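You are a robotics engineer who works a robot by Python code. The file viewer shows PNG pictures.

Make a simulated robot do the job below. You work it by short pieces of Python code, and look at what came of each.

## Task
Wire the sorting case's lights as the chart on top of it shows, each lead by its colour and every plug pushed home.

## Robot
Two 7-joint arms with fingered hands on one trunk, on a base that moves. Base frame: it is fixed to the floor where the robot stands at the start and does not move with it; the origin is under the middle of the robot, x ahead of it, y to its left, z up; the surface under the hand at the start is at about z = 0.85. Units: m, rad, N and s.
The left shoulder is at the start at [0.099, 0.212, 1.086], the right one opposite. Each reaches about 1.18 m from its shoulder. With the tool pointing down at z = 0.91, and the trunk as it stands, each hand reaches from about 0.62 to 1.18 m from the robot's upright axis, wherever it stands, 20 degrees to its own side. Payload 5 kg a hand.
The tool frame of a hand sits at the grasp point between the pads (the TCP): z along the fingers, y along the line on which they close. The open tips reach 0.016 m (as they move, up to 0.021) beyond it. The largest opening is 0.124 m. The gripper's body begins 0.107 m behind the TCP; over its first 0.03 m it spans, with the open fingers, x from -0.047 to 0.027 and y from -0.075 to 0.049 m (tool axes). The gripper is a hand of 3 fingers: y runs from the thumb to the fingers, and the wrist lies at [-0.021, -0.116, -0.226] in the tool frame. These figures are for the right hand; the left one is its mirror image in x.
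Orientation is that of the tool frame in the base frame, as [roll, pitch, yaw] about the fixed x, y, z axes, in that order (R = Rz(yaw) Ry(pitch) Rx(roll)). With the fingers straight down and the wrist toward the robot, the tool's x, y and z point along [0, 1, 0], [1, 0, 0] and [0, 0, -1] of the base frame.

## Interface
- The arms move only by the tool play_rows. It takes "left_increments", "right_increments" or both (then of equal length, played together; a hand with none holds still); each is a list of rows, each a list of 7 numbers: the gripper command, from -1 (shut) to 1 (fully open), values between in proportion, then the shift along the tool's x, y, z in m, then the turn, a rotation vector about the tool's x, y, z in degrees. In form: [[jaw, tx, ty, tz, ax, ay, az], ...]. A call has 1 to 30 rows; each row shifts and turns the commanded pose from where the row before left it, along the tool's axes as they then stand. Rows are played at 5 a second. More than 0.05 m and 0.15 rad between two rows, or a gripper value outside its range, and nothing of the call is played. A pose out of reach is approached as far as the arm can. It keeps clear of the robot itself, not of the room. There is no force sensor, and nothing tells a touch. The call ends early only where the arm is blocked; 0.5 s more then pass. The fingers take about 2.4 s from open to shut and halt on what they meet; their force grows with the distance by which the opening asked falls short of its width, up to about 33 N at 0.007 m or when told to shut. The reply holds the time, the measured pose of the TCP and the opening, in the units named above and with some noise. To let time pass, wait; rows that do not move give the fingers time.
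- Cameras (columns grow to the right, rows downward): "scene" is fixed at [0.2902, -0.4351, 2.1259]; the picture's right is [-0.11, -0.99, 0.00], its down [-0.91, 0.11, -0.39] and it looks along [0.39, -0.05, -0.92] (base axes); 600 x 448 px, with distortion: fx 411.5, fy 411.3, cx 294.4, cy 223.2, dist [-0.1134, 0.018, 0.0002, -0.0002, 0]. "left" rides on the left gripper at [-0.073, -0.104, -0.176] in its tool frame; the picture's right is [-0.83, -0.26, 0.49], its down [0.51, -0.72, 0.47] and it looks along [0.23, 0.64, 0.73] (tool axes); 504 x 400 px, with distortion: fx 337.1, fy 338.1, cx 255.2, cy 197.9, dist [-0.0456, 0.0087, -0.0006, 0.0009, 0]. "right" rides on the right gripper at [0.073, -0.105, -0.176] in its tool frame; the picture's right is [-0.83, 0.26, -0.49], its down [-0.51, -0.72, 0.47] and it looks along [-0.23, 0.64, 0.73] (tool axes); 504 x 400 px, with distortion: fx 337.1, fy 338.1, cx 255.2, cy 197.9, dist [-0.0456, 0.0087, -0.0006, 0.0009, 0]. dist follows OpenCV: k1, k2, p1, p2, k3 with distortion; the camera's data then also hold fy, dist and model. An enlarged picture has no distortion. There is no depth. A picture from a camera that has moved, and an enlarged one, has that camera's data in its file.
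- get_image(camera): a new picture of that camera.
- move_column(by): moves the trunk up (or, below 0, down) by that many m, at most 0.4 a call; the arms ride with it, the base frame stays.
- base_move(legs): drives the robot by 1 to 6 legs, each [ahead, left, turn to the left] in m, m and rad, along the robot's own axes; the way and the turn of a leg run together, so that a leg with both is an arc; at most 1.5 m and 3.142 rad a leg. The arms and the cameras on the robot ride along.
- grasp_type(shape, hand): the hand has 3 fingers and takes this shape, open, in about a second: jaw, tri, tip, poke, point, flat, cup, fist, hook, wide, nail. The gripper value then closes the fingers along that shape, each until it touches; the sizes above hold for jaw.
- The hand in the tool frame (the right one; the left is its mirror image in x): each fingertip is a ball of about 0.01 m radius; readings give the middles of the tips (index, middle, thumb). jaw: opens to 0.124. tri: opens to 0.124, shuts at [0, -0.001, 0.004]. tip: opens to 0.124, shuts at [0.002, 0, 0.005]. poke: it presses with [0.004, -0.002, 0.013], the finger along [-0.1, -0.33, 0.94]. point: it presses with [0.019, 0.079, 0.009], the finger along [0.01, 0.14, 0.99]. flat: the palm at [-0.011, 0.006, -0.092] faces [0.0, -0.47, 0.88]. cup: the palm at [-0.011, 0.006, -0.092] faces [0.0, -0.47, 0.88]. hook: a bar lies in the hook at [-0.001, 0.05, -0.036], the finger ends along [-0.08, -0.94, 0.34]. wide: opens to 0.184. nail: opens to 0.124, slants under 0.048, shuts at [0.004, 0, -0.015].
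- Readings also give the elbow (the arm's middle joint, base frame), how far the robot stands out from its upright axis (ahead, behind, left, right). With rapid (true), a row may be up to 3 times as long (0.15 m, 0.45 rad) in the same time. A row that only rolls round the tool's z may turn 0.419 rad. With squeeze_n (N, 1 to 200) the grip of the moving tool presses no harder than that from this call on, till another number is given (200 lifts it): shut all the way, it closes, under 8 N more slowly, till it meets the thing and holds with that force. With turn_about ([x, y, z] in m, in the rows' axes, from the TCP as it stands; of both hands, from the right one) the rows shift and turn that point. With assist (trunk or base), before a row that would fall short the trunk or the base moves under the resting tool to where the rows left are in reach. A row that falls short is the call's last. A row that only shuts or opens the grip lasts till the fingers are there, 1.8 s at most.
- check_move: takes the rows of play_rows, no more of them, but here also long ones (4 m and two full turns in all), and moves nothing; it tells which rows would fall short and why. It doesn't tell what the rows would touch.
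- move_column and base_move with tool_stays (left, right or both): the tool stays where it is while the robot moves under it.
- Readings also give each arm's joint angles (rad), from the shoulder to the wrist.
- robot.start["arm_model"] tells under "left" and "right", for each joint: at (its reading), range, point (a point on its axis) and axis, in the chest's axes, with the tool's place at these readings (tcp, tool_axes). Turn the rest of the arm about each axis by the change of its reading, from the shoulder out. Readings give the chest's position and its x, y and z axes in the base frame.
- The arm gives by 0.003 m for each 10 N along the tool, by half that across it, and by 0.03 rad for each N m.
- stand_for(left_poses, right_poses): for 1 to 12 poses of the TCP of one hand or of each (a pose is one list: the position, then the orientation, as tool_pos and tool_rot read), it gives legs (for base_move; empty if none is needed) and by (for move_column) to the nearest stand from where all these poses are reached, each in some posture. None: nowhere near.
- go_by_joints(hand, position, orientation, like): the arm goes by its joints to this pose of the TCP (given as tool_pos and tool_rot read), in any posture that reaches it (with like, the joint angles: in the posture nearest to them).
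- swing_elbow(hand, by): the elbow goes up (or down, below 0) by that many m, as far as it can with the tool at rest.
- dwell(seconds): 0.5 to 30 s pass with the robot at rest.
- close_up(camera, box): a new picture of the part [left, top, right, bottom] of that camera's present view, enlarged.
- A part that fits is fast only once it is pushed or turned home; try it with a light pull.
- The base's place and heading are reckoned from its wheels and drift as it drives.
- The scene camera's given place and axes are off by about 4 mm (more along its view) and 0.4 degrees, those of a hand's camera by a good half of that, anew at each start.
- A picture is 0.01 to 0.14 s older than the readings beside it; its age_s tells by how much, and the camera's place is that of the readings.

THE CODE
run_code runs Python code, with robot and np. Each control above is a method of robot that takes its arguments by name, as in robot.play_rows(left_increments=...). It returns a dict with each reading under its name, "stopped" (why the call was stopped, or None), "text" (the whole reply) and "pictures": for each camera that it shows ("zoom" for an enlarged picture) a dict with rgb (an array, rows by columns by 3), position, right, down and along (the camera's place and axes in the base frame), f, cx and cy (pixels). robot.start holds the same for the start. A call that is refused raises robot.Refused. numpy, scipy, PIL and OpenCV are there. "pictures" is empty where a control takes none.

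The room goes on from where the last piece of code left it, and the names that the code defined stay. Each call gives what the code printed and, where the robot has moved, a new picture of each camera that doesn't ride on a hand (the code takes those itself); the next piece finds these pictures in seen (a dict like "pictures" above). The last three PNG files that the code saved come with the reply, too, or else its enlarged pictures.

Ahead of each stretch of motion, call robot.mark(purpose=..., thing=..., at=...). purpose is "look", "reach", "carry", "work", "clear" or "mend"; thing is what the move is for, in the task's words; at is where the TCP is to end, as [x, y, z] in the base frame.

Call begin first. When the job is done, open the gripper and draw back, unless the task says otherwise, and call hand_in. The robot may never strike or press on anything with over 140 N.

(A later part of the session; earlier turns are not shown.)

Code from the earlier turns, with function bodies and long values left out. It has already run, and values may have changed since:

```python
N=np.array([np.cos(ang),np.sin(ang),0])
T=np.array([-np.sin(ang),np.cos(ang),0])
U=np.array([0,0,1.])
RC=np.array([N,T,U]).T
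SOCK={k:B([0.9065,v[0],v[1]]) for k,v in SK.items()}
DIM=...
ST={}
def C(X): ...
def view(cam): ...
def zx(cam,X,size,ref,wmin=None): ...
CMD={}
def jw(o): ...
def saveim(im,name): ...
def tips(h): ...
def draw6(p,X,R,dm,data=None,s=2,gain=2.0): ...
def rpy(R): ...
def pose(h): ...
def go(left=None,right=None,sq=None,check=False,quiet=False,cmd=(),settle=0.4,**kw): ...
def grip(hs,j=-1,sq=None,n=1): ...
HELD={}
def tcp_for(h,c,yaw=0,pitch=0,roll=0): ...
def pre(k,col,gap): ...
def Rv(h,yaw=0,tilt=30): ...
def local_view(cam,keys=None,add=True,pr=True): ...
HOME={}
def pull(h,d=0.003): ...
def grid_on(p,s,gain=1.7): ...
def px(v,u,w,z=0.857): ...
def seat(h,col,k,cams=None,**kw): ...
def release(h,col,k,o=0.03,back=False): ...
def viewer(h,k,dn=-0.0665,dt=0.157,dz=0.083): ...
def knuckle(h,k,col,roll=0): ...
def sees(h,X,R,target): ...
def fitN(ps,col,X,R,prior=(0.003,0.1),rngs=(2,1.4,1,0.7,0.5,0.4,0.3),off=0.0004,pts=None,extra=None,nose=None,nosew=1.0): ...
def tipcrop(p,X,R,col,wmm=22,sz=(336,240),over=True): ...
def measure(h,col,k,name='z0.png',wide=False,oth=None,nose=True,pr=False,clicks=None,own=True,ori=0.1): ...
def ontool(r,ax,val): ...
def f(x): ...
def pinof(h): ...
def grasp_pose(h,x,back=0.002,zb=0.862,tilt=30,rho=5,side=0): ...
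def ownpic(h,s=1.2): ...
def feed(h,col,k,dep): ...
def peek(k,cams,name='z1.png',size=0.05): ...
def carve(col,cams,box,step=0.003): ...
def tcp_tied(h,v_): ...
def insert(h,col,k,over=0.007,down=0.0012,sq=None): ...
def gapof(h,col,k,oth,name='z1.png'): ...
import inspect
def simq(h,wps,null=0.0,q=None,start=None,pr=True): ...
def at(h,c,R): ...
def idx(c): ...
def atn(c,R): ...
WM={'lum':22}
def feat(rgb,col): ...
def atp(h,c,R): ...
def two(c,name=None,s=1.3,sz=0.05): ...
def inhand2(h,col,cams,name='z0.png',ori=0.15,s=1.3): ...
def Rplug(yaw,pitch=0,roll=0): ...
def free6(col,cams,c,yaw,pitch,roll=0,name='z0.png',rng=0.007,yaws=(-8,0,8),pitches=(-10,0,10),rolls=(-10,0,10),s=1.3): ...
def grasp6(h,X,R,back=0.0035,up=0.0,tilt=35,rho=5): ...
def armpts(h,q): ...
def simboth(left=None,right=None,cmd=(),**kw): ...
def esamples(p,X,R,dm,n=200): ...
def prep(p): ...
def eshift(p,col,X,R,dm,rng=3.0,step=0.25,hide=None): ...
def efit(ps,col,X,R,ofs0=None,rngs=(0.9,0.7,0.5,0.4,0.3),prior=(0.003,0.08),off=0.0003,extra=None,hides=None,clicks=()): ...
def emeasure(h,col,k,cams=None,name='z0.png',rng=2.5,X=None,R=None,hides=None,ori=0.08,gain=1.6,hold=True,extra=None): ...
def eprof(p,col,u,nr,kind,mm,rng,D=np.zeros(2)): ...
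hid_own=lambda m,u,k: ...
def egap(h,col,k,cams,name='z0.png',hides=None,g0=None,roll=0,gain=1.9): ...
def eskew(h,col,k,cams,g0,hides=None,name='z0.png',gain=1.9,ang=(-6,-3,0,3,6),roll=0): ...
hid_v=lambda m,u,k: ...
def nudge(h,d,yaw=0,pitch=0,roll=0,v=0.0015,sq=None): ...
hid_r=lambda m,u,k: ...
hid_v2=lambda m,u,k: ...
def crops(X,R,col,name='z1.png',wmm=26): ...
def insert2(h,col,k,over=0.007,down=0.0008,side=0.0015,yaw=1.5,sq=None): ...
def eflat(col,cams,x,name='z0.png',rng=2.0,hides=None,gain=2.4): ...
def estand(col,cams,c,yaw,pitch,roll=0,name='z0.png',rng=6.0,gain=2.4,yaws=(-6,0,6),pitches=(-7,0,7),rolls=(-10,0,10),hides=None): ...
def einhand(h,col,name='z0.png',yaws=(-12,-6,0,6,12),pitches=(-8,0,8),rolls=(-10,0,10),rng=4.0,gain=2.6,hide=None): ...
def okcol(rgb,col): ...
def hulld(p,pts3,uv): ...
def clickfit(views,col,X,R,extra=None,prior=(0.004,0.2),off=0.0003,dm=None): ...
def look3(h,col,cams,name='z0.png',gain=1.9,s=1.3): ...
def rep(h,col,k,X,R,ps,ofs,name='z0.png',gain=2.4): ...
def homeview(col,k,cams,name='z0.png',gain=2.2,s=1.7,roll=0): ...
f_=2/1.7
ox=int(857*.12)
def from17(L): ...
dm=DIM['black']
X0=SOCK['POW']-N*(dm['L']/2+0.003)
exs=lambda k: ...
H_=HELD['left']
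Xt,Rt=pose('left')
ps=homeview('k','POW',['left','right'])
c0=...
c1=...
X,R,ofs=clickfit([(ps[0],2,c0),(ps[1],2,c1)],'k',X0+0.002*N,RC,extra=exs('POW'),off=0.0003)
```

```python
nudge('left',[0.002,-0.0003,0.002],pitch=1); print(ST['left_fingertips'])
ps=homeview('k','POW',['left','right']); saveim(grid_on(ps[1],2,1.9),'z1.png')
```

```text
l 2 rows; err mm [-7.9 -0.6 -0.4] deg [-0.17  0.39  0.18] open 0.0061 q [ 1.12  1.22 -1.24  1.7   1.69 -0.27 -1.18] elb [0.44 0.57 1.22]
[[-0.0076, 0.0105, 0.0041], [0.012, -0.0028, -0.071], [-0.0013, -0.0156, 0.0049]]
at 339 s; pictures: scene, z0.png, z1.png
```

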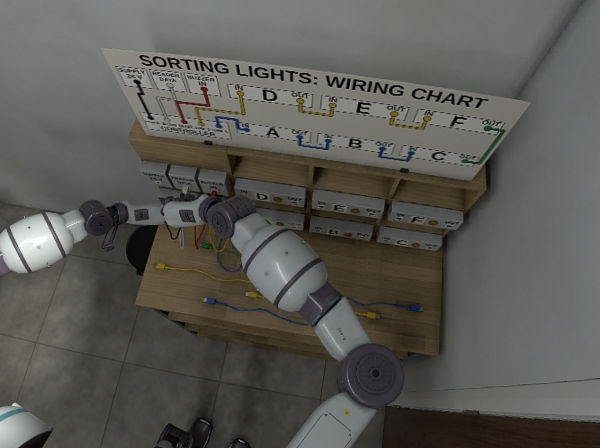

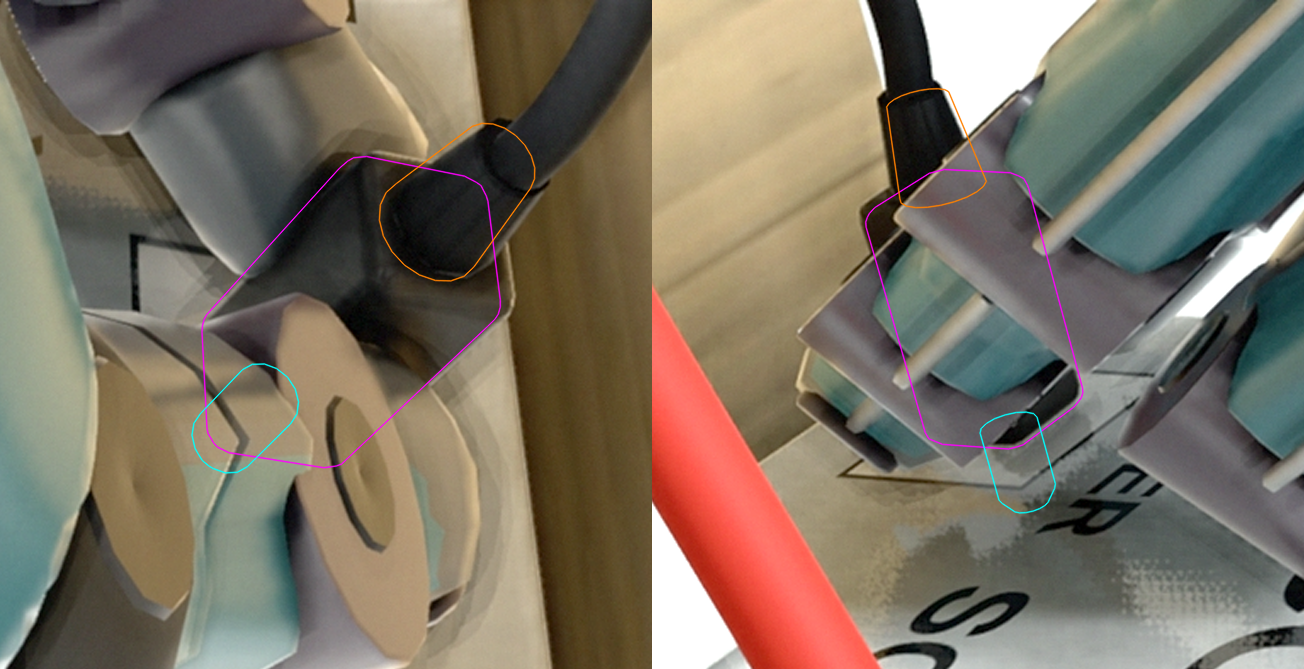

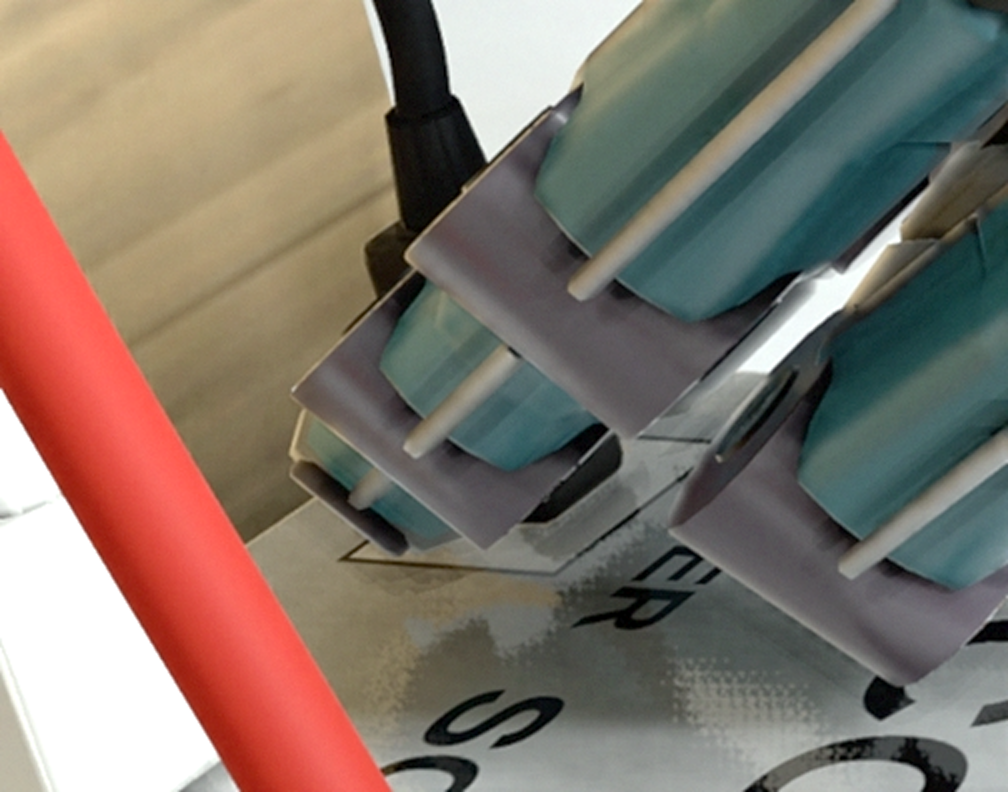

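```python
pull('left',0.0015); print(ST['left_fingertips'])
ps=homeview('k','POW',['left','right']); saveim(grid_on(ps[1],2,1.9),'z1.png')
```

```text
l 3 rows; err mm [ 2.1  0.4 -0.8] deg [ 0.02 -0.52  0.26] open 0.0058 q [ 1.1   1.22 -1.21  1.7   1.77 -0.29 -1.27] elb [0.44 0.57 1.22]
[[-0.0076, 0.0105, 0.0041], [0.012, -0.0028, -0.071], [0.0007, -0.014, 0.0028]]
at 340 s; pictures: scene, z0.png, z1.png
```

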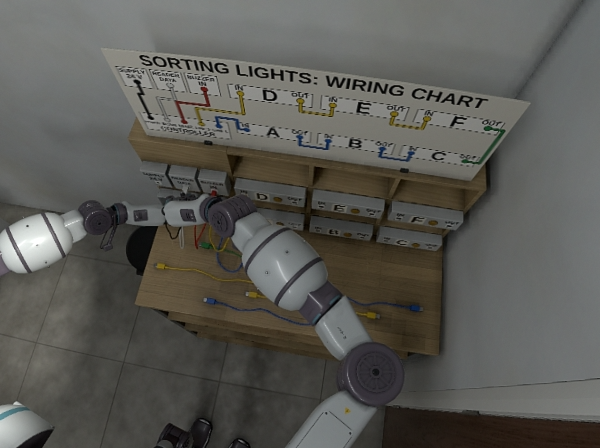

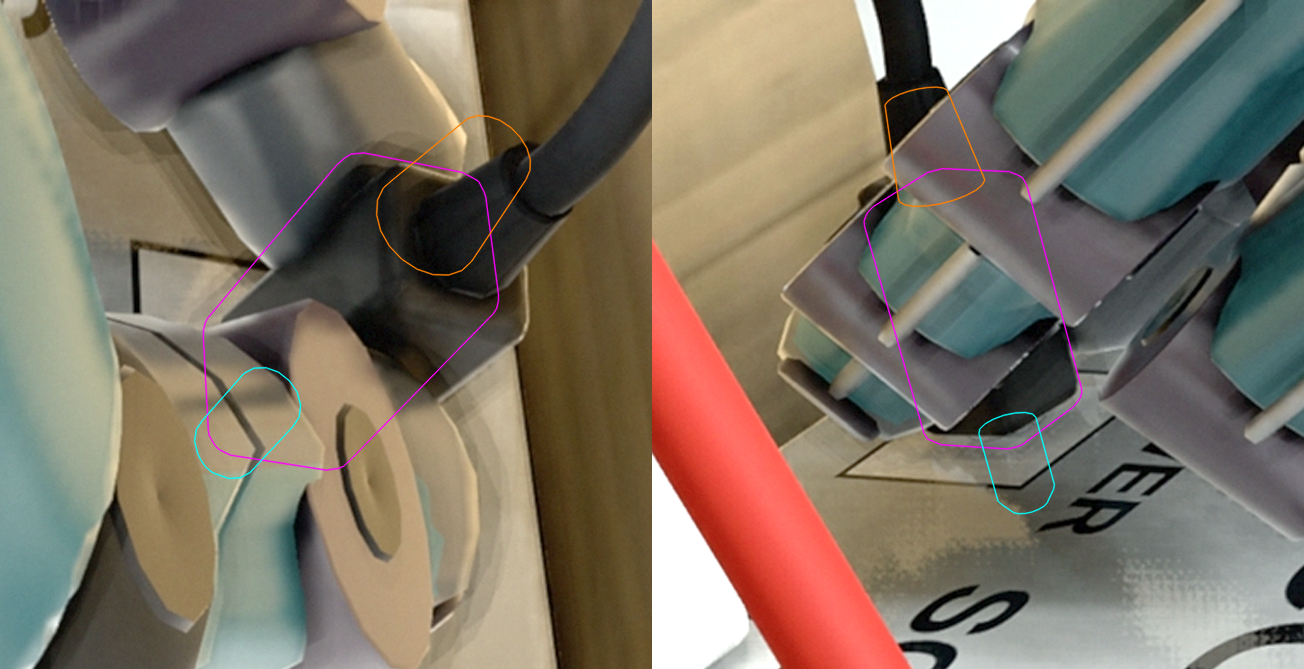

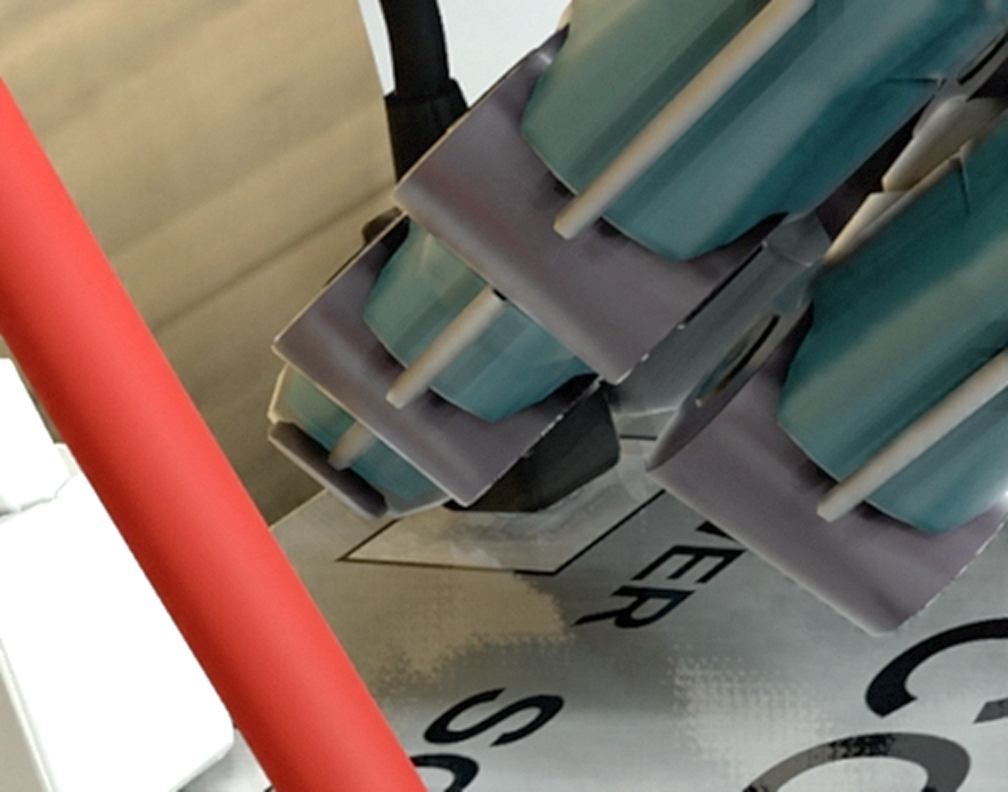

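```python
c0=dict(b=from17([(225,316),(268,272),(388,170),(455,180),(526,268),(529,320),(520,342),(442,400)]),r=from17([(462,180),(505,149),(528,142),(572,212),(538,256)]))
c1=dict(b=[(363,232),(390,207),(606,395),(619,452),(585,483),(535,511),(460,509)],r=[(386,98),(390,140),(396,182),(457,84),(467,106)])
X,R,ofs=clickfit([(ps[0],2,c0),(ps[1],2,c1)],'k',X0+0.002*N,RC,extra=exs('POW'),off=0.0003)
rep('left','k','POW',X,R,ps,ofs,name='z1.png'); HELD['left']=H_; print('centre',((X-SOCK['POW'])@RC*1e3).round(1))
```

```text
res [-0.1, 0.4, -0.7, -0.5, -0.4, 0.2, 0.3, -0.2, -0.3, 1.9, 0.6, -0.1, 1.9, -0.2, 2.6, -0.0, 0.0, 0.9, 1.5, 0.4, 0.0, -0.1, 0.1, -0.1, 0.3, -0.1, 0.2] sd [0.27 0.19 0.2  1.9  0.25 0.25]
l POW [ 4.2 -3.7 -3.5] tip-sock [ 8.2 -0.4  0.3] gap 1.23 tips [[-0.9, -12.8, 4.2], [1.4, 13.0, 3.3]] [np.float64(0.2), np.float64(0.1)]
centre [-14.8   1.   -1.2]
at 340 s; pictures: z1.png
```

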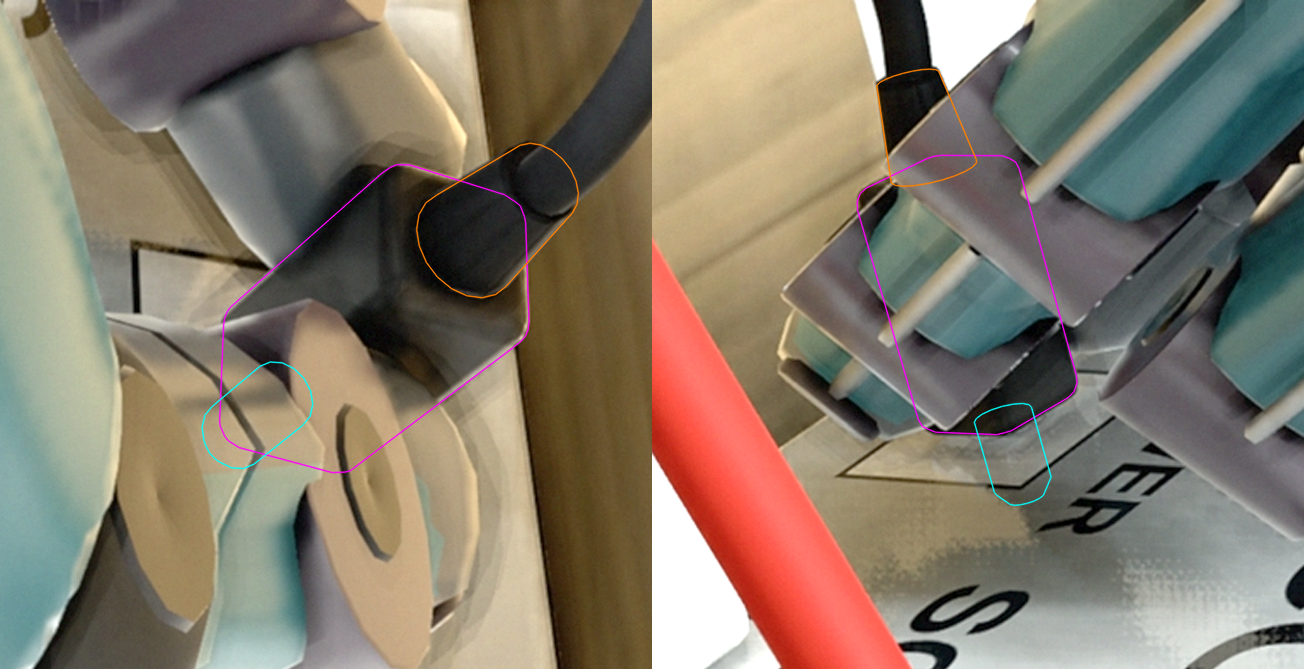

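```python
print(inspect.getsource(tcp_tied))
robot.mark(purpose='mend',thing='black plug in POWER (grip further back and press home)',at=(HOME['left'][0]-0.006*N).tolist())
grip(['left'],j=jw(0.021))
print(C(pose('left')[0]),C(tcp_tied('left')[0]),tips('left')[[0,2]].round(4).tolist())
ps=homeview('k','POW',['left','right']); saveim(grid_on(ps[1],2,1.9),'z1.png')
```

```text
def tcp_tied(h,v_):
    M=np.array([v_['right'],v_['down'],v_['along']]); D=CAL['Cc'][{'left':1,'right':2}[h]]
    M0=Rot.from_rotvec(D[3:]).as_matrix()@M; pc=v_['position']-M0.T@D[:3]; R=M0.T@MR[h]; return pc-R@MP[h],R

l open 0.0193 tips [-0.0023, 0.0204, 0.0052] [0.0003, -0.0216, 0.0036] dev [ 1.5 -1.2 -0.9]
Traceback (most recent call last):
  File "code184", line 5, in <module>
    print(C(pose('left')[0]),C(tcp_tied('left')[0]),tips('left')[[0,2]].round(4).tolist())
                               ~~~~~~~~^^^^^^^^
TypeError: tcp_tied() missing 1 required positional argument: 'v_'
at 342 s; pictures: scene
```

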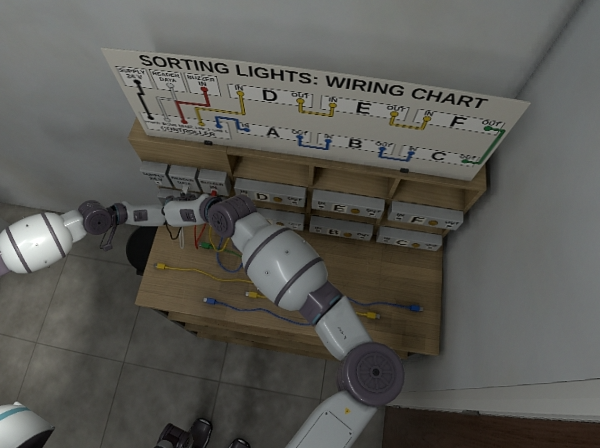

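```python
Xt,Rt=tcp_tied('left',local_view('left')); print(C(pose('left')[0]),C(Xt),((Xt+np.array(ST['left_fingertips'])[[0,2]]@Rt.T-SOCK['POW'])@RC*1e3).round(1).tolist())
ps=homeview('k','POW',['left','right']); saveim(grid_on(ps[1],2,1.9),'z1.png')
```

```text
left tie READ[ 0.  -0.8] BZR[ 0.6 -0.8] Din[ 1.2 -0.8] BUZZ[-0.5  0. ] L2[-0.3  0. ] L1[-0.1  0.1] Ain[0.2 0.1] bad []
[0.892  0.1609 0.9035] [0.8914 0.1622 0.9038] [[-12.3, -21.2, 6.3], [-14.6, 20.5, 1.1]]
at 342 s; pictures: z0.png, z1.png
```

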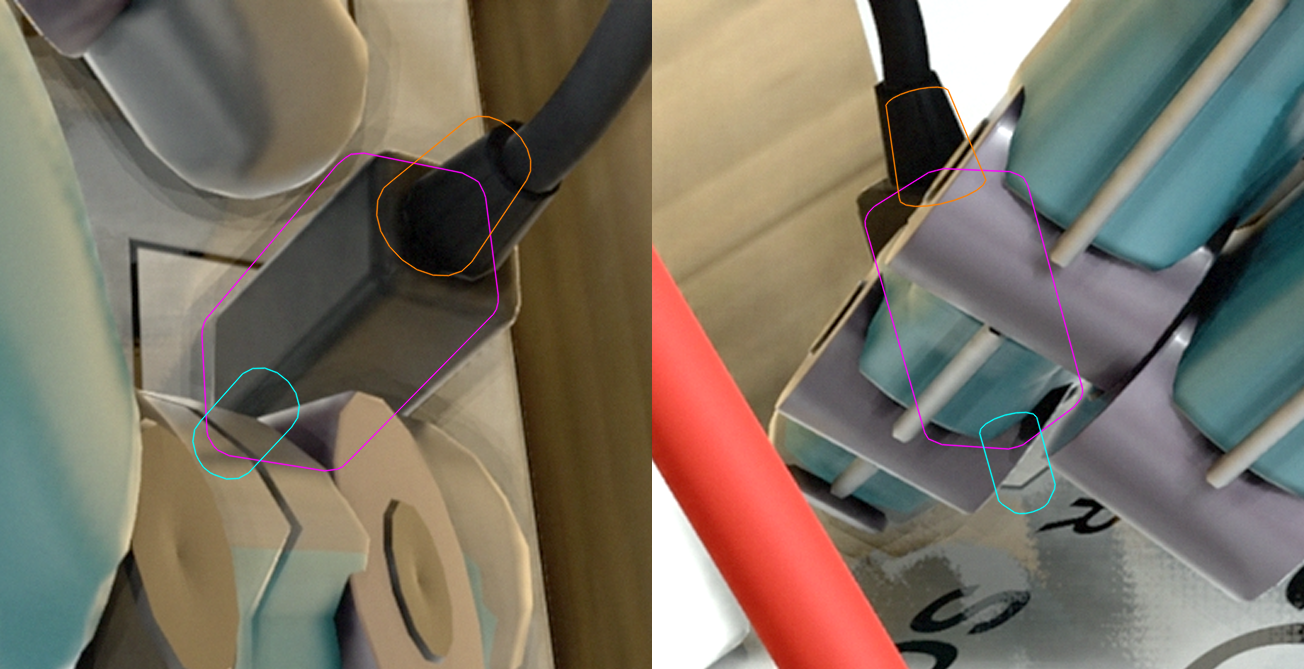

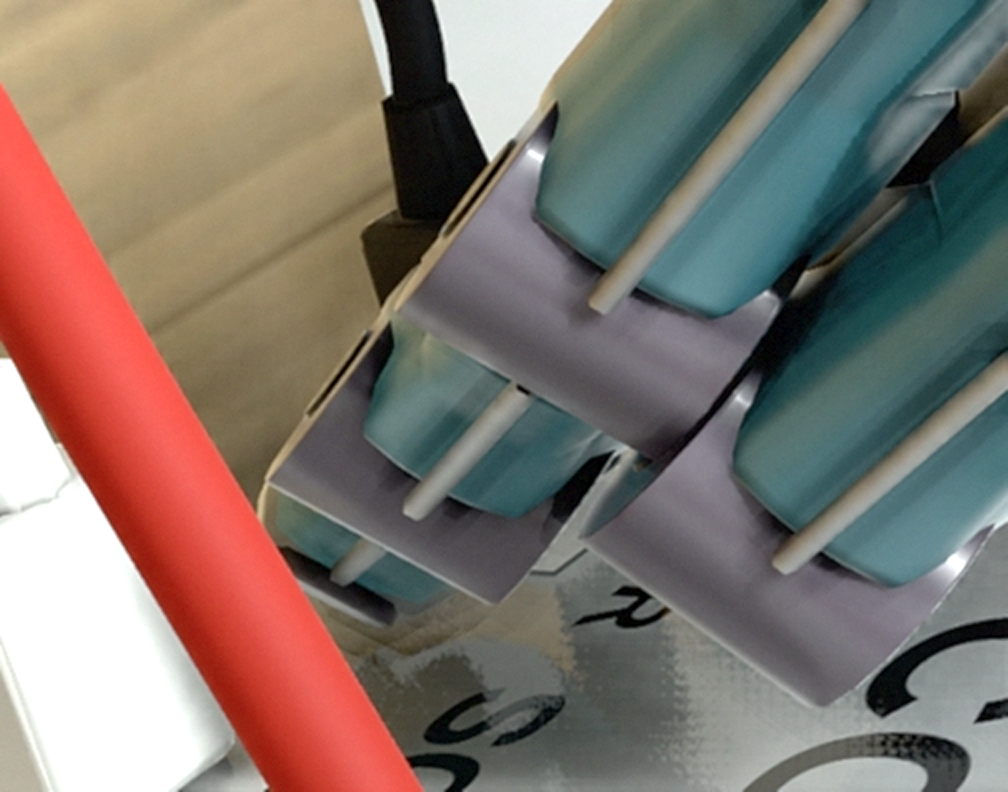

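```python
CMD['left']=pose('left')
nudge('left',[-0.0072,0.0003,-0.0038],roll=5,pitch=-6,v=0.004)
Xt,Rt=tcp_tied('left',local_view('left',pr=False)); print(((Xt+np.array(ST['left_fingertips'])[[0,2]]@Rt.T-SOCK['POW'])@RC*1e3).round(1).tolist())
grip(['left'],sq=20,n=1); Xn,Rn=CMD['left']; HOME['left']=(Xn+0.001*N+0.0008*U,Rn)
ps=homeview('k','POW',['left','right'],name='z1.png')
robot.mark(purpose='work',thing='black plug into POWER',at=HOME['left'][0].tolist())
nudge('left',[0.0085,0.0003,0.0003],v=0.003); print(ST['left_fingertips'])
ps=homeview('k','POW',['left','right'],name='z0.png'); saveim(grid_on(ps[1],2,1.9),'z2.png')
```

```text
l 5 rows; err mm [-1.6  1.8  1. ] deg [-0.11 -0.02 -0.23] open 0.0193 q [ 1.11  1.24 -1.26  1.77  1.32 -0.23 -0.93] elb [0.44 0.57 1.22]
[[-20.2, -20.5, 1.2], [-22.2, 21.5, -0.6]]
l open 0.0061 tips [-0.0177, 0.0014, 0.0028] [0.0026, -0.0127, 0.0017] dev [-10.7  -0.   -3.2]
l 3 rows; err mm [-18.3  -1.8  -3.5] deg [-0.1   0.93 -0.51] open 0.0012 q [ 1.11  1.24 -1.27  1.76  1.34 -0.24 -0.95] elb [0.44 0.57 1.22]
[[-0.0042, 0.0041, 0.0041], [0.0133, -0.0018, -0.071], [0.0101, -0.0151, 0.0026]]
at 350 s; pictures: scene, z1.png, z0.png, z2.png
```

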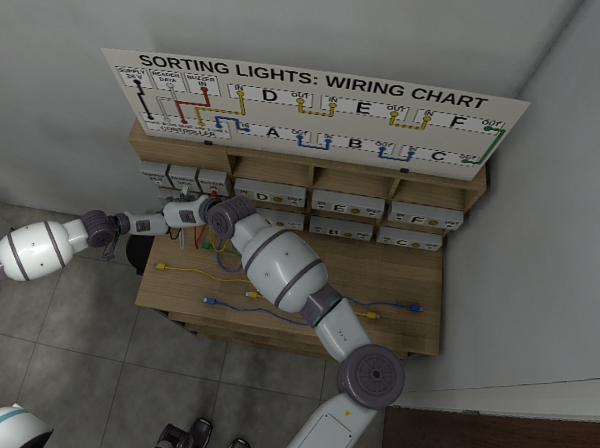

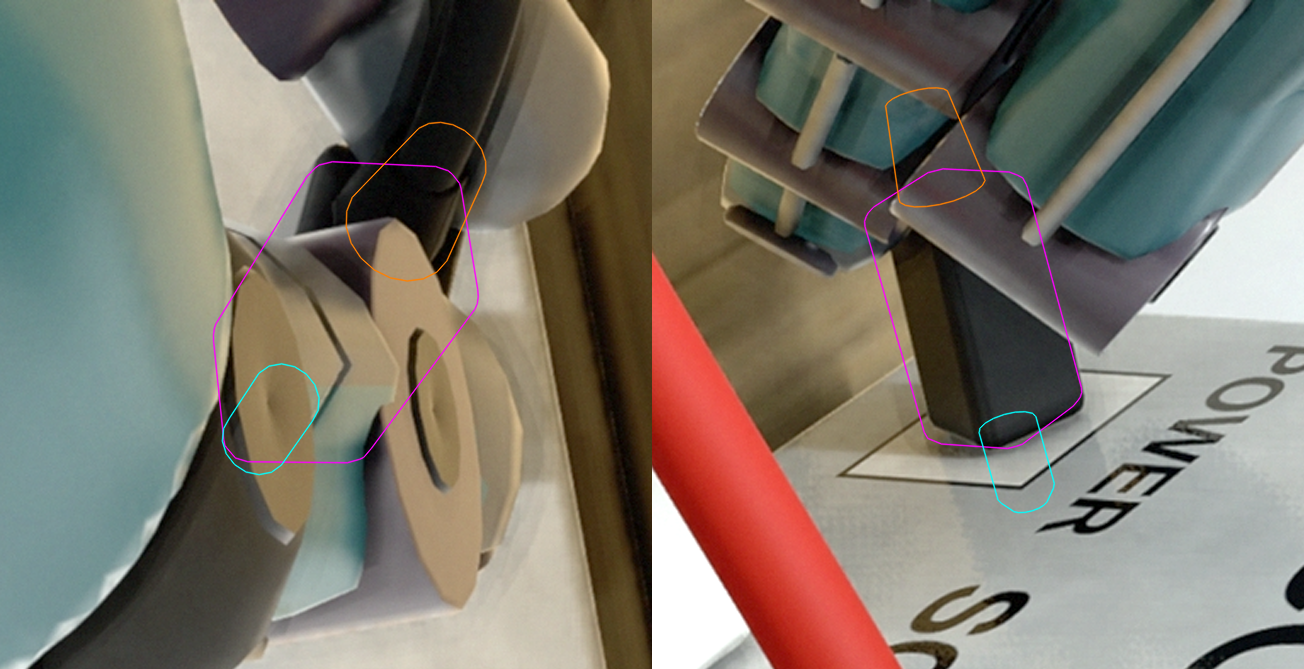

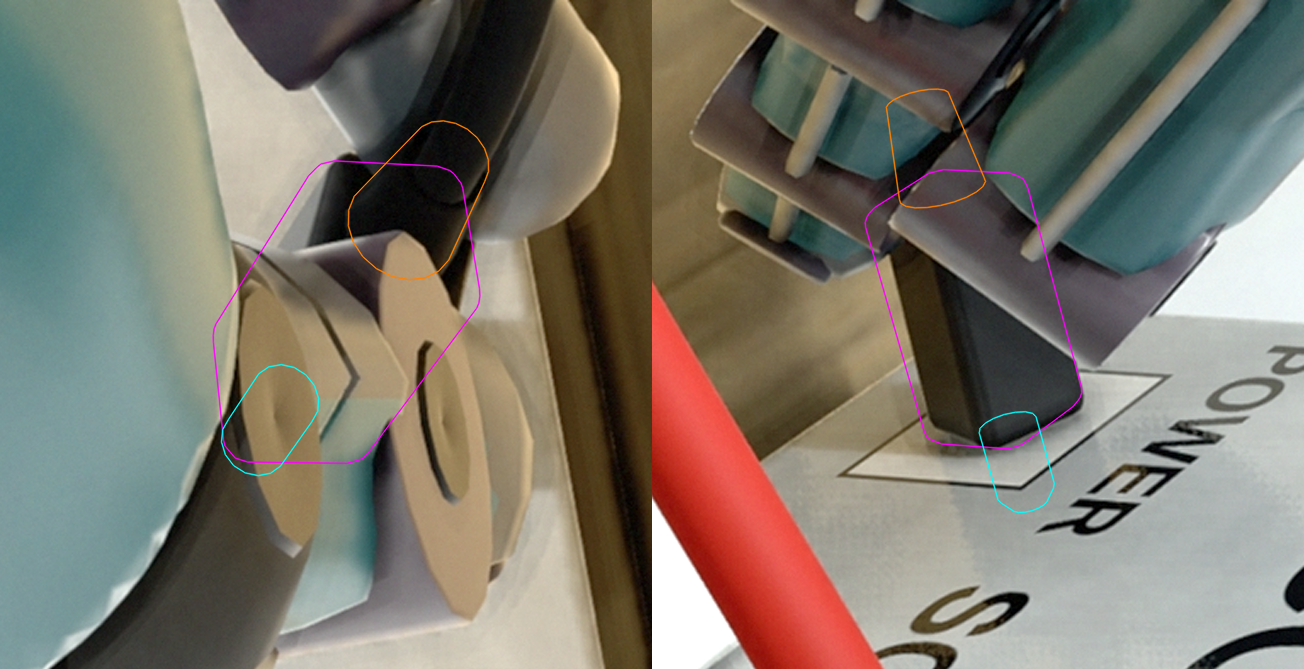

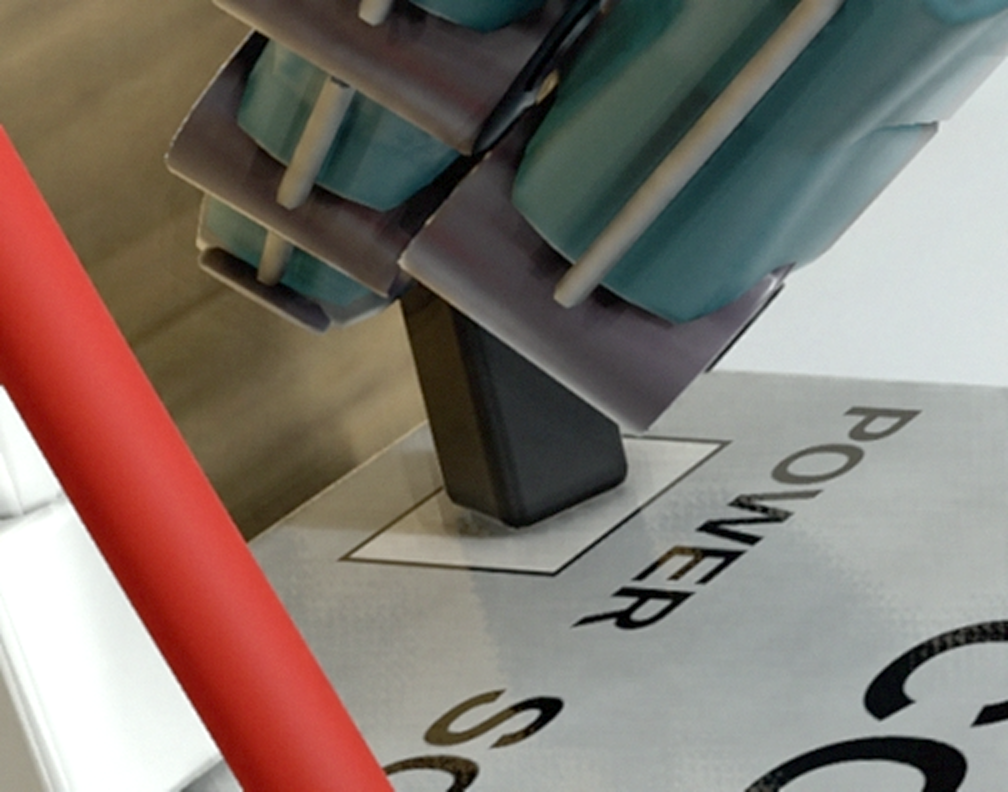

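```python
nudge('left',[-0.0215,-0.0012,-0.003],v=0.006); print(ST['left_fingertips'])
ps=homeview('k','POW',['left','right'],name='z0.png',roll=-25); saveim(grid_on(ps[1],2,1.9),'z2.png')
```

```text
l 4 rows; err mm [ 0.2  1.  -0.5] deg [-0.07  0.02 -0.07] open 0.0 q [ 1.07  1.25 -1.25  1.79  1.24 -0.22 -0.86] elb [0.43 0.57 1.22]
[[-0.0037, 0.0044, 0.0037], [0.0133, -0.0018, -0.071], [0.0106, -0.0138, 0.0021]]
at 352 s; pictures: scene, z0.png, z2.png
```

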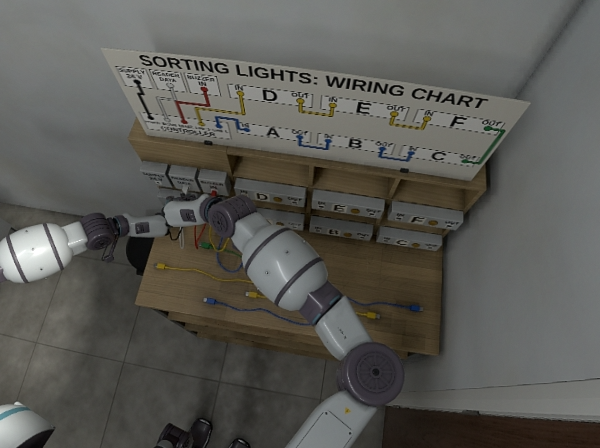

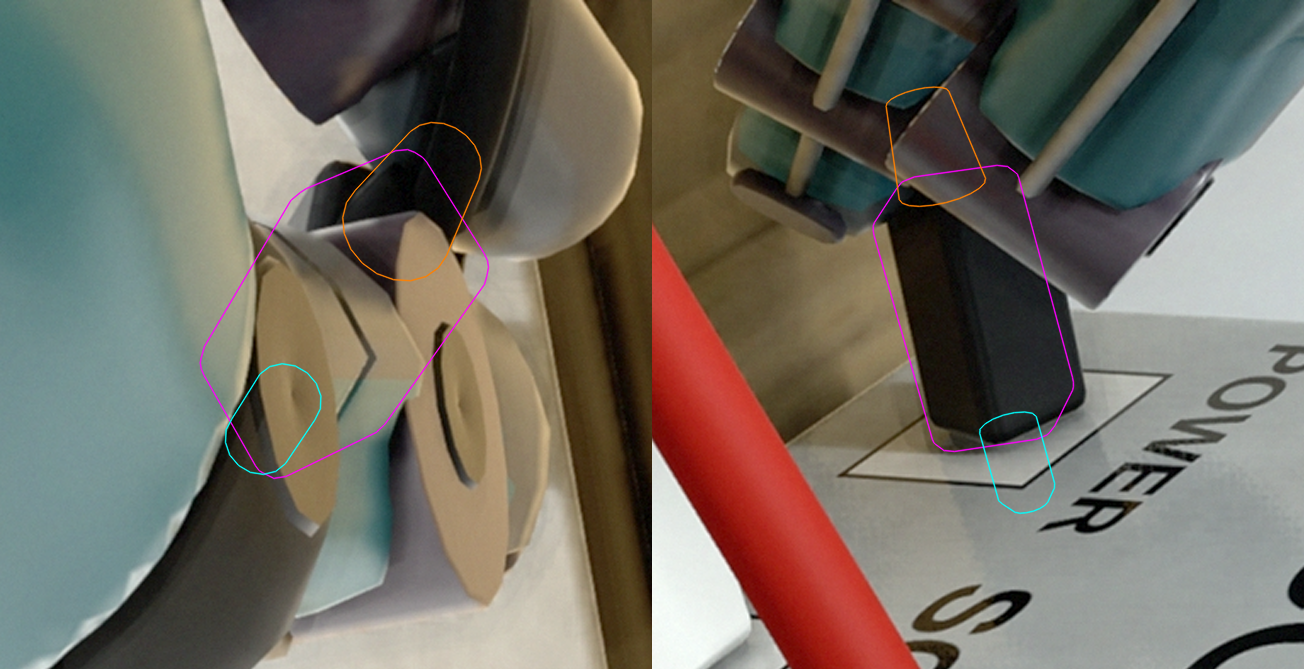

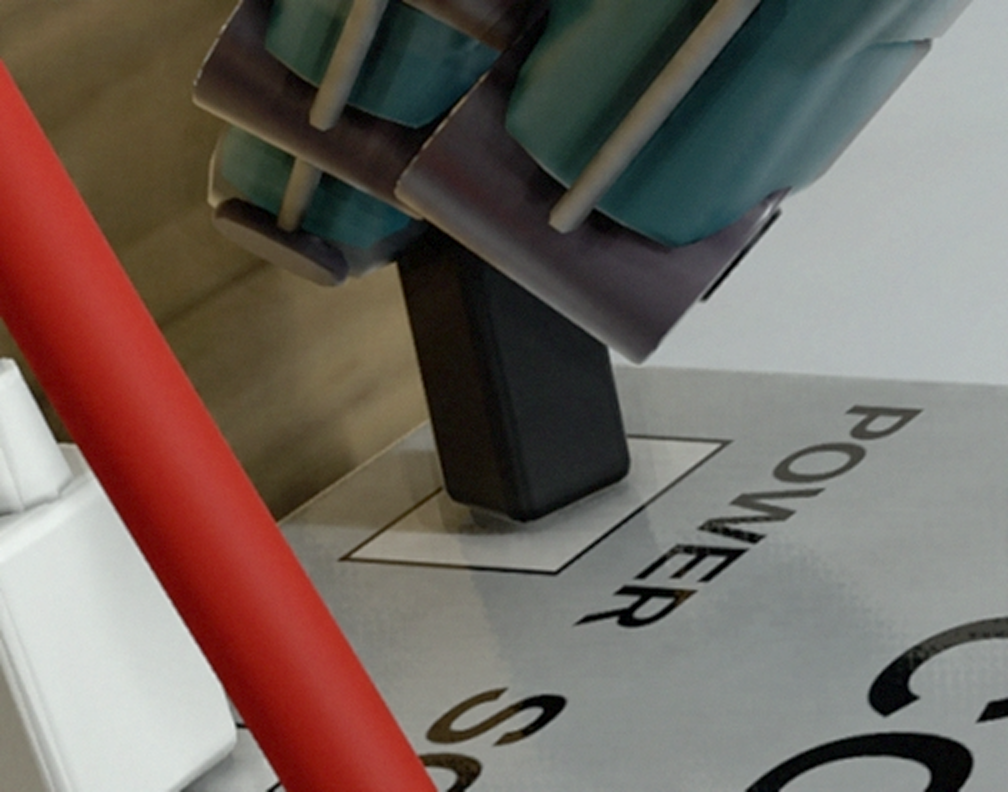

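```python
nudge('left',[-0.003,0,0],v=0.003); print(ST['left_fingertips'])
WM.update(klum=34,kb=0.45)
def kgap(k,cams,roll,hides,name='z0.png'):
    col='k'; dm=DIM['black']; ps=[prep(zx(c,SOCK[k]-0.010*N,0.05 if c!='scene' else 0.08,local_view(c,pr=False))) for c in cams]; hs=[(lambda hd:lambda m,u,kk:(kk==2)|(hd(m,u,kk) if hd else False))(hd) for hd in hides]; c_=[]
    for g in np.arange(-0.0005,0.0031,0.0005):
        for r_ in roll:
            for y_ in(-2.5,0,2.5):
                for p_ in(-2.5,0,2.5):
                    R=Rplug(y_,p_,r_); X=SOCK[k]+0.002*N-R[:,0]*(dm['L']/2+g+0.002); c_.append((sum(eshift(p,col,X,R,dm,rng=0.001,step=1,hide=hd)[1] for p,hd in zip(ps,hs)),X,R))
    s_,X,R=max(c_,key=lambda t:t[0])
    X,R,q,data,ofs=efit(ps,col,X,R,rngs=(0.8,0.6,0.4,0.3),prior=(0.003,np.array([0.2,0.04,0.04])),extra=lambda X,R:exs(k)(X,R)*2,hides=hs,off=0.00015)
    gap=(SOCK[k]-X)@N-dm['L']/2; print(k,'gap mm',round(gap*1e3,2),rpy(R),'centre off',((X-SOCK[k])@RC*1e3)[1:].round(1),q)
    s=1.7; ims=[draw6(p,X+f,R,dm,data,s=s*396/p['rgb'].shape[0],gain=2.0)[:int(s*394)] for p,f in zip(ps,ofs)]
    saveim(np.hstack([im[:,int(im.shape[1]*.12):int(im.shape[1]*.88)] for im in ims]),name); return gap
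kgap('POW',['right'],(5,10,15,20,25),[lambda m,u,k:m[:,0]<-0.004]);
```

```text
l 2 rows; err mm [ 1.9  3.2 -0.8] deg [ 0.05 -0.1   0.09] open 0.0 q [ 1.06  1.25 -1.23  1.8   1.2  -0.23 -0.82] elb [0.43 0.57 1.23]
[[-0.0044, 0.003, 0.0039], [0.0133, -0.0018, -0.071], [0.011, -0.014, 0.0028]]
POW gap mm 0.97 [22.5  2.8 -1.8] centre off [0.6 0.9] {'n': [98], 'inl': 75, 'off': array([ 0.1, -0. ])}
at 353 s; pictures: scene, z0.png
```

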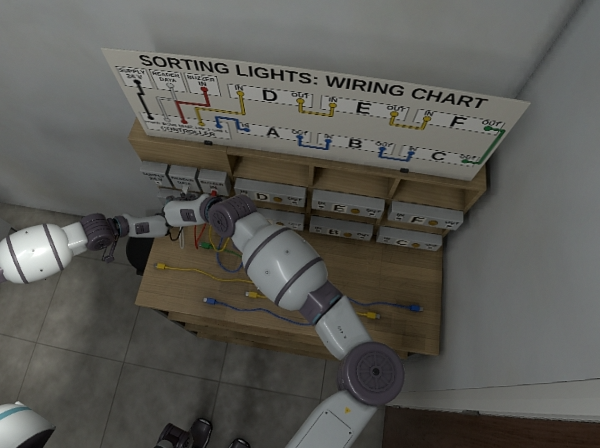

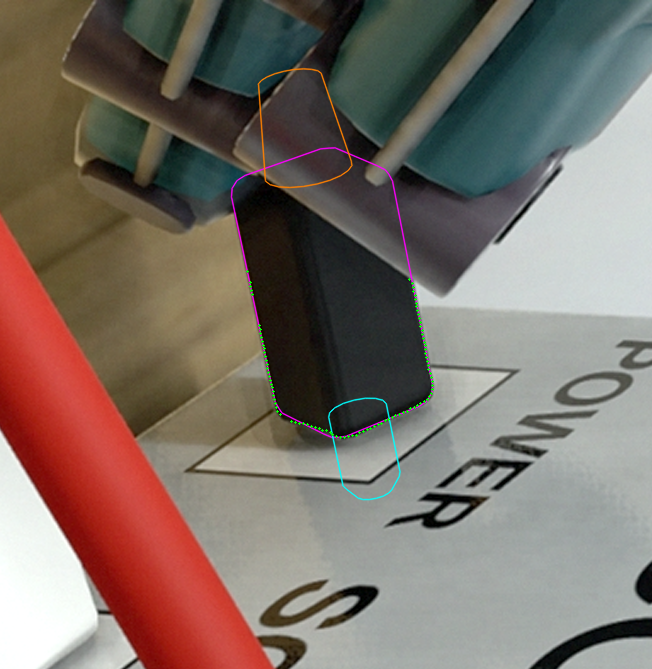

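```python
nudge('left',[0.012,0.0005,0.001],v=0.004); print(ST['left_fingertips'])
kgap('POW',['right'],(15,20,25),[lambda m,u,k:m[:,0]<-0.002],name='z1.png')
nudge('left',[-0.0075,0,0],v=0.004)
HOME['left']=CMD['left']; X,R=release('left','k','POW',o=0.024)
kgap('POW',['right'],(10,15,20,25),[lambda m,u,k:m[:,0]<-0.002],name='z0.png'); homeview('k','POW',['left','right'],name='z2.png',roll=20);
```

```text
l 4 rows; err mm [-8.2  1.4 -1.2] deg [-0.06  0.4  -0.08] open 0.0 q [ 1.11  1.25 -1.28  1.79  1.25 -0.23 -0.86] elb [0.43 0.57 1.23]
[[-0.0042, 0.0024, 0.0039], [0.0133, -0.0018, -0.071], [0.0103, -0.0147, 0.0034]]
POW gap mm 0.89 [21.9  4.2 -3. ] centre off [1.  1.3] {'n': [88], 'inl': 57, 'off': array([ 0.1, -0. ])}
l 2 rows; err mm [-1.3  0.1  0.2] deg [0.03 0.18 0.04] open 0.0 q [ 1.1   1.25 -1.27  1.8   1.22 -0.22 -0.83] elb [0.43 0.57 1.22]
POW gap mm 0.69 [ 7.1  3.8 -0.2] centre off [0.2 1.2] {'n': [78], 'inl': 63, 'off': array([ 0.2, -0. ])}
at 357 s; pictures: scene, z1.png, z0.png, z2.png
```

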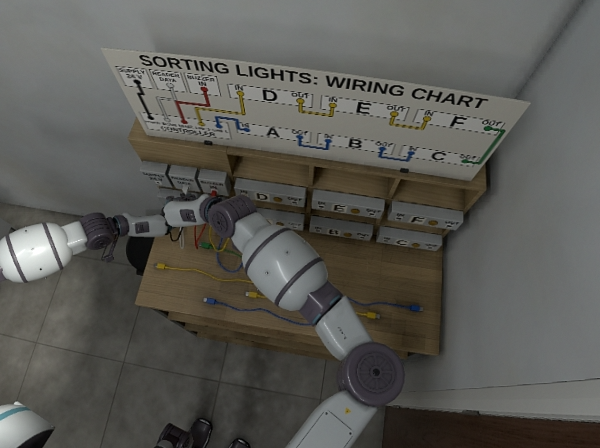

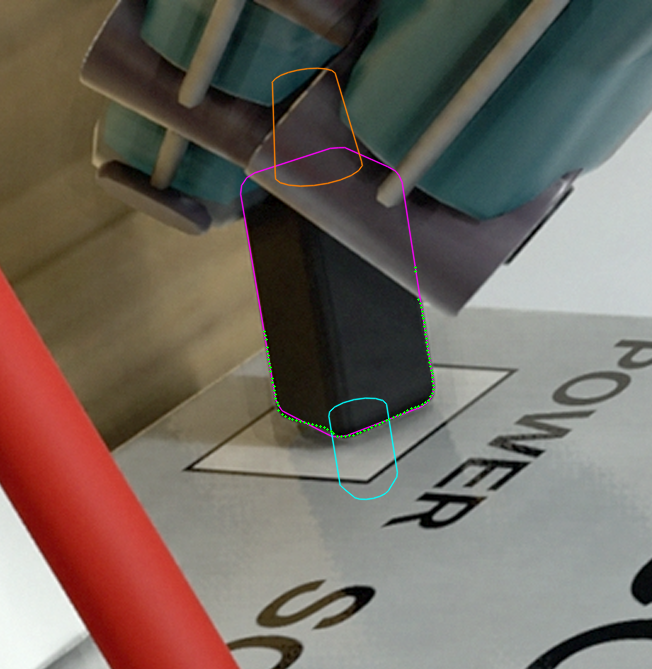

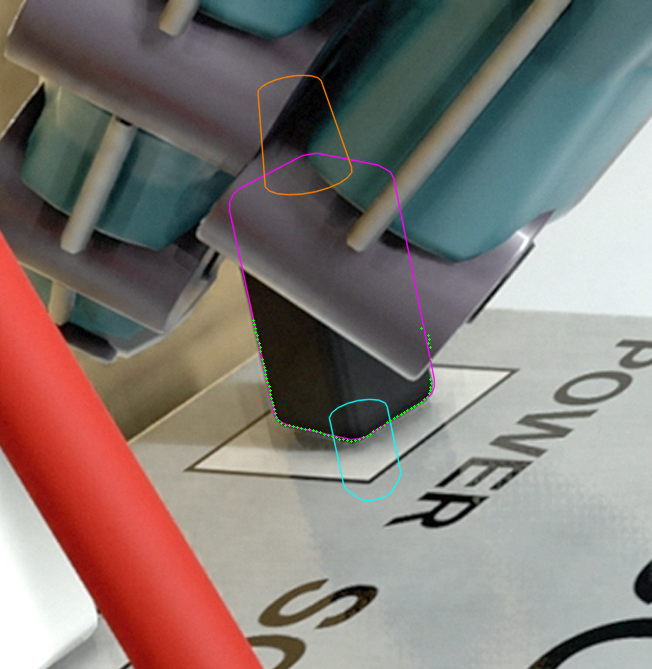

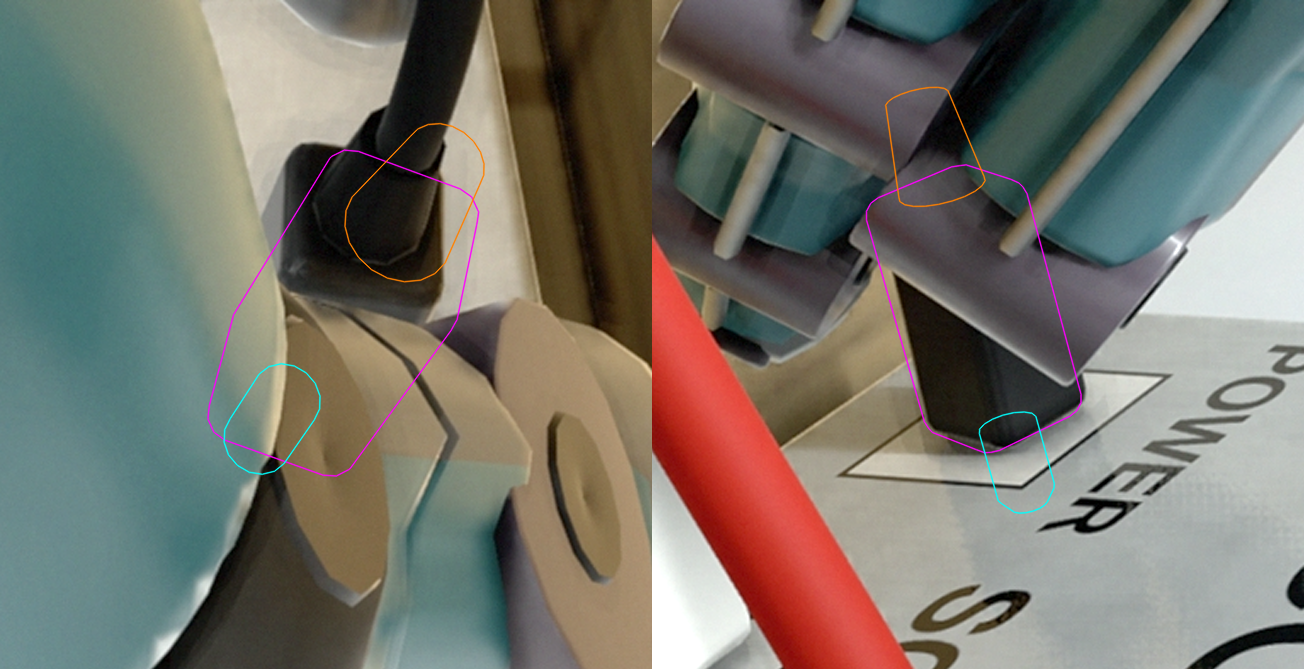

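```python
rs=view('scene'); print(px(rs,18,232,0.0),px(rs,5,262,0.0))
vr=view('right'); print(px(vr,125,130,0.0),px(vr,100,60,0.0))
Xh,Rh=HOME['left']
VL=at('left',[0.845,0.285,1.165],Rv('left',-12,38))
Lw=[(Xh-0.035*Rh[:,2]+0.004*T,Rh),at('left',[0.84,0.235,0.99],Rv('left',-4,40)),at('left',[0.842,0.275,1.09],Rv('left',-9,39)),VL]
Rw=[(CMD['right'][0],CMD['right'][1]),tcp_for('right',[0.850,0.06,1.12],yaw=21,pitch=5),tcp_for('right',[0.858,0.12,1.105],yaw=8,pitch=2),tcp_for('right',pre('SUP','k',0.008))]
simboth(Lw,Rw); print(sees('left',*VL,SOCK['SUP'])); simq('left',Lw[-1:],null=0.003)
go(Lw,Rw,check=True);
```

```text
[0.9775 1.4031 0.    ] [0.7893 1.4052 0.    ]
[1.0039 1.5368 0.    ] [0.6328 1.4463 0.    ]
1: gap 0.137(8,11) wall 0.222 chord 0.267 marg 0.70 0.75 q6 -0.23 -0.57
2: gap 0.131(8,11) wall 0.222 chord 0.256 marg 0.65 0.75 q6 -0.24 -0.57
3: gap 0.122(8,9) wall 0.222 chord 0.243 marg 0.62 0.75 q6 -0.27 -0.56
4: gap 0.117(8,9) wall 0.223 chord 0.239 marg 0.61 0.74 q6 -0.31 -0.53
5: gap 0.117(8,9) wall 0.227 chord 0.238 marg 0.61 0.74 q6 -0.38 -0.49
6: gap 0.110(8,9) wall 0.231 chord 0.231 marg 0.62 0.72 q6 -0.45 -0.43
7: gap 0.095(8,9) wall 0.245 chord 0.213 marg 0.63 0.69 q6 -0.52 -0.31
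8: gap 0.077(9,9) wall 0.266 chord 0.191 marg 0.64 0.64 q6 -0.59 -0.24
9: gap 0.054(9,9) wall 0.277 chord 0.172 marg 0.65 0.62 q6 -0.67 -0.36
10: gap 0.044(9,9) wall 0.291 chord 0.160 marg 0.67 0.59 q6 -0.74 -0.46
11: gap 0.050(9,8) wall 0.308 chord 0.160 marg 0.68 0.55 q6 -0.82 -0.53
12: gap 0.052(9,8) wall 0.320 chord 0.166 marg 0.69 0.53 q6 -0.87 -0.56
13: gap 0.055(9,8) wall 0.324 chord 0.169 marg 0.70 0.52 q6 -0.88 -0.58
13: gap 0.055(9,8) wall 0.324 chord 0.169 marg 0.70 0.52 q6 -0.88 -0.58
clear 7 mm, px 272,222, dist 0.39, az -53, el 29
l [0.842 0.285 1.169] err 0.0000 margin 0.70 q [ 1.45  1.53 -1.13  1.81  2.11 -0.88 -1.63] elb [0.35 0.63 1.34] wrist [0.75 0.42 1.36] cam [0.7  0.42 1.26]
13 rows: every row is in reach
left fingertips at the last pose, as now bent (base frame): [[0.877, 0.031, 1.163], [0.865, 0.067, 1.221], [0.898, 0.071, 1.165]]
right fingertips at the last pose, as now bent (base frame): [[0.881, -0.073, 1.079], [0.824, -0.077, 1.134], [0.874, -0.1, 1.081]]
at 357 s; pictures: scene
```

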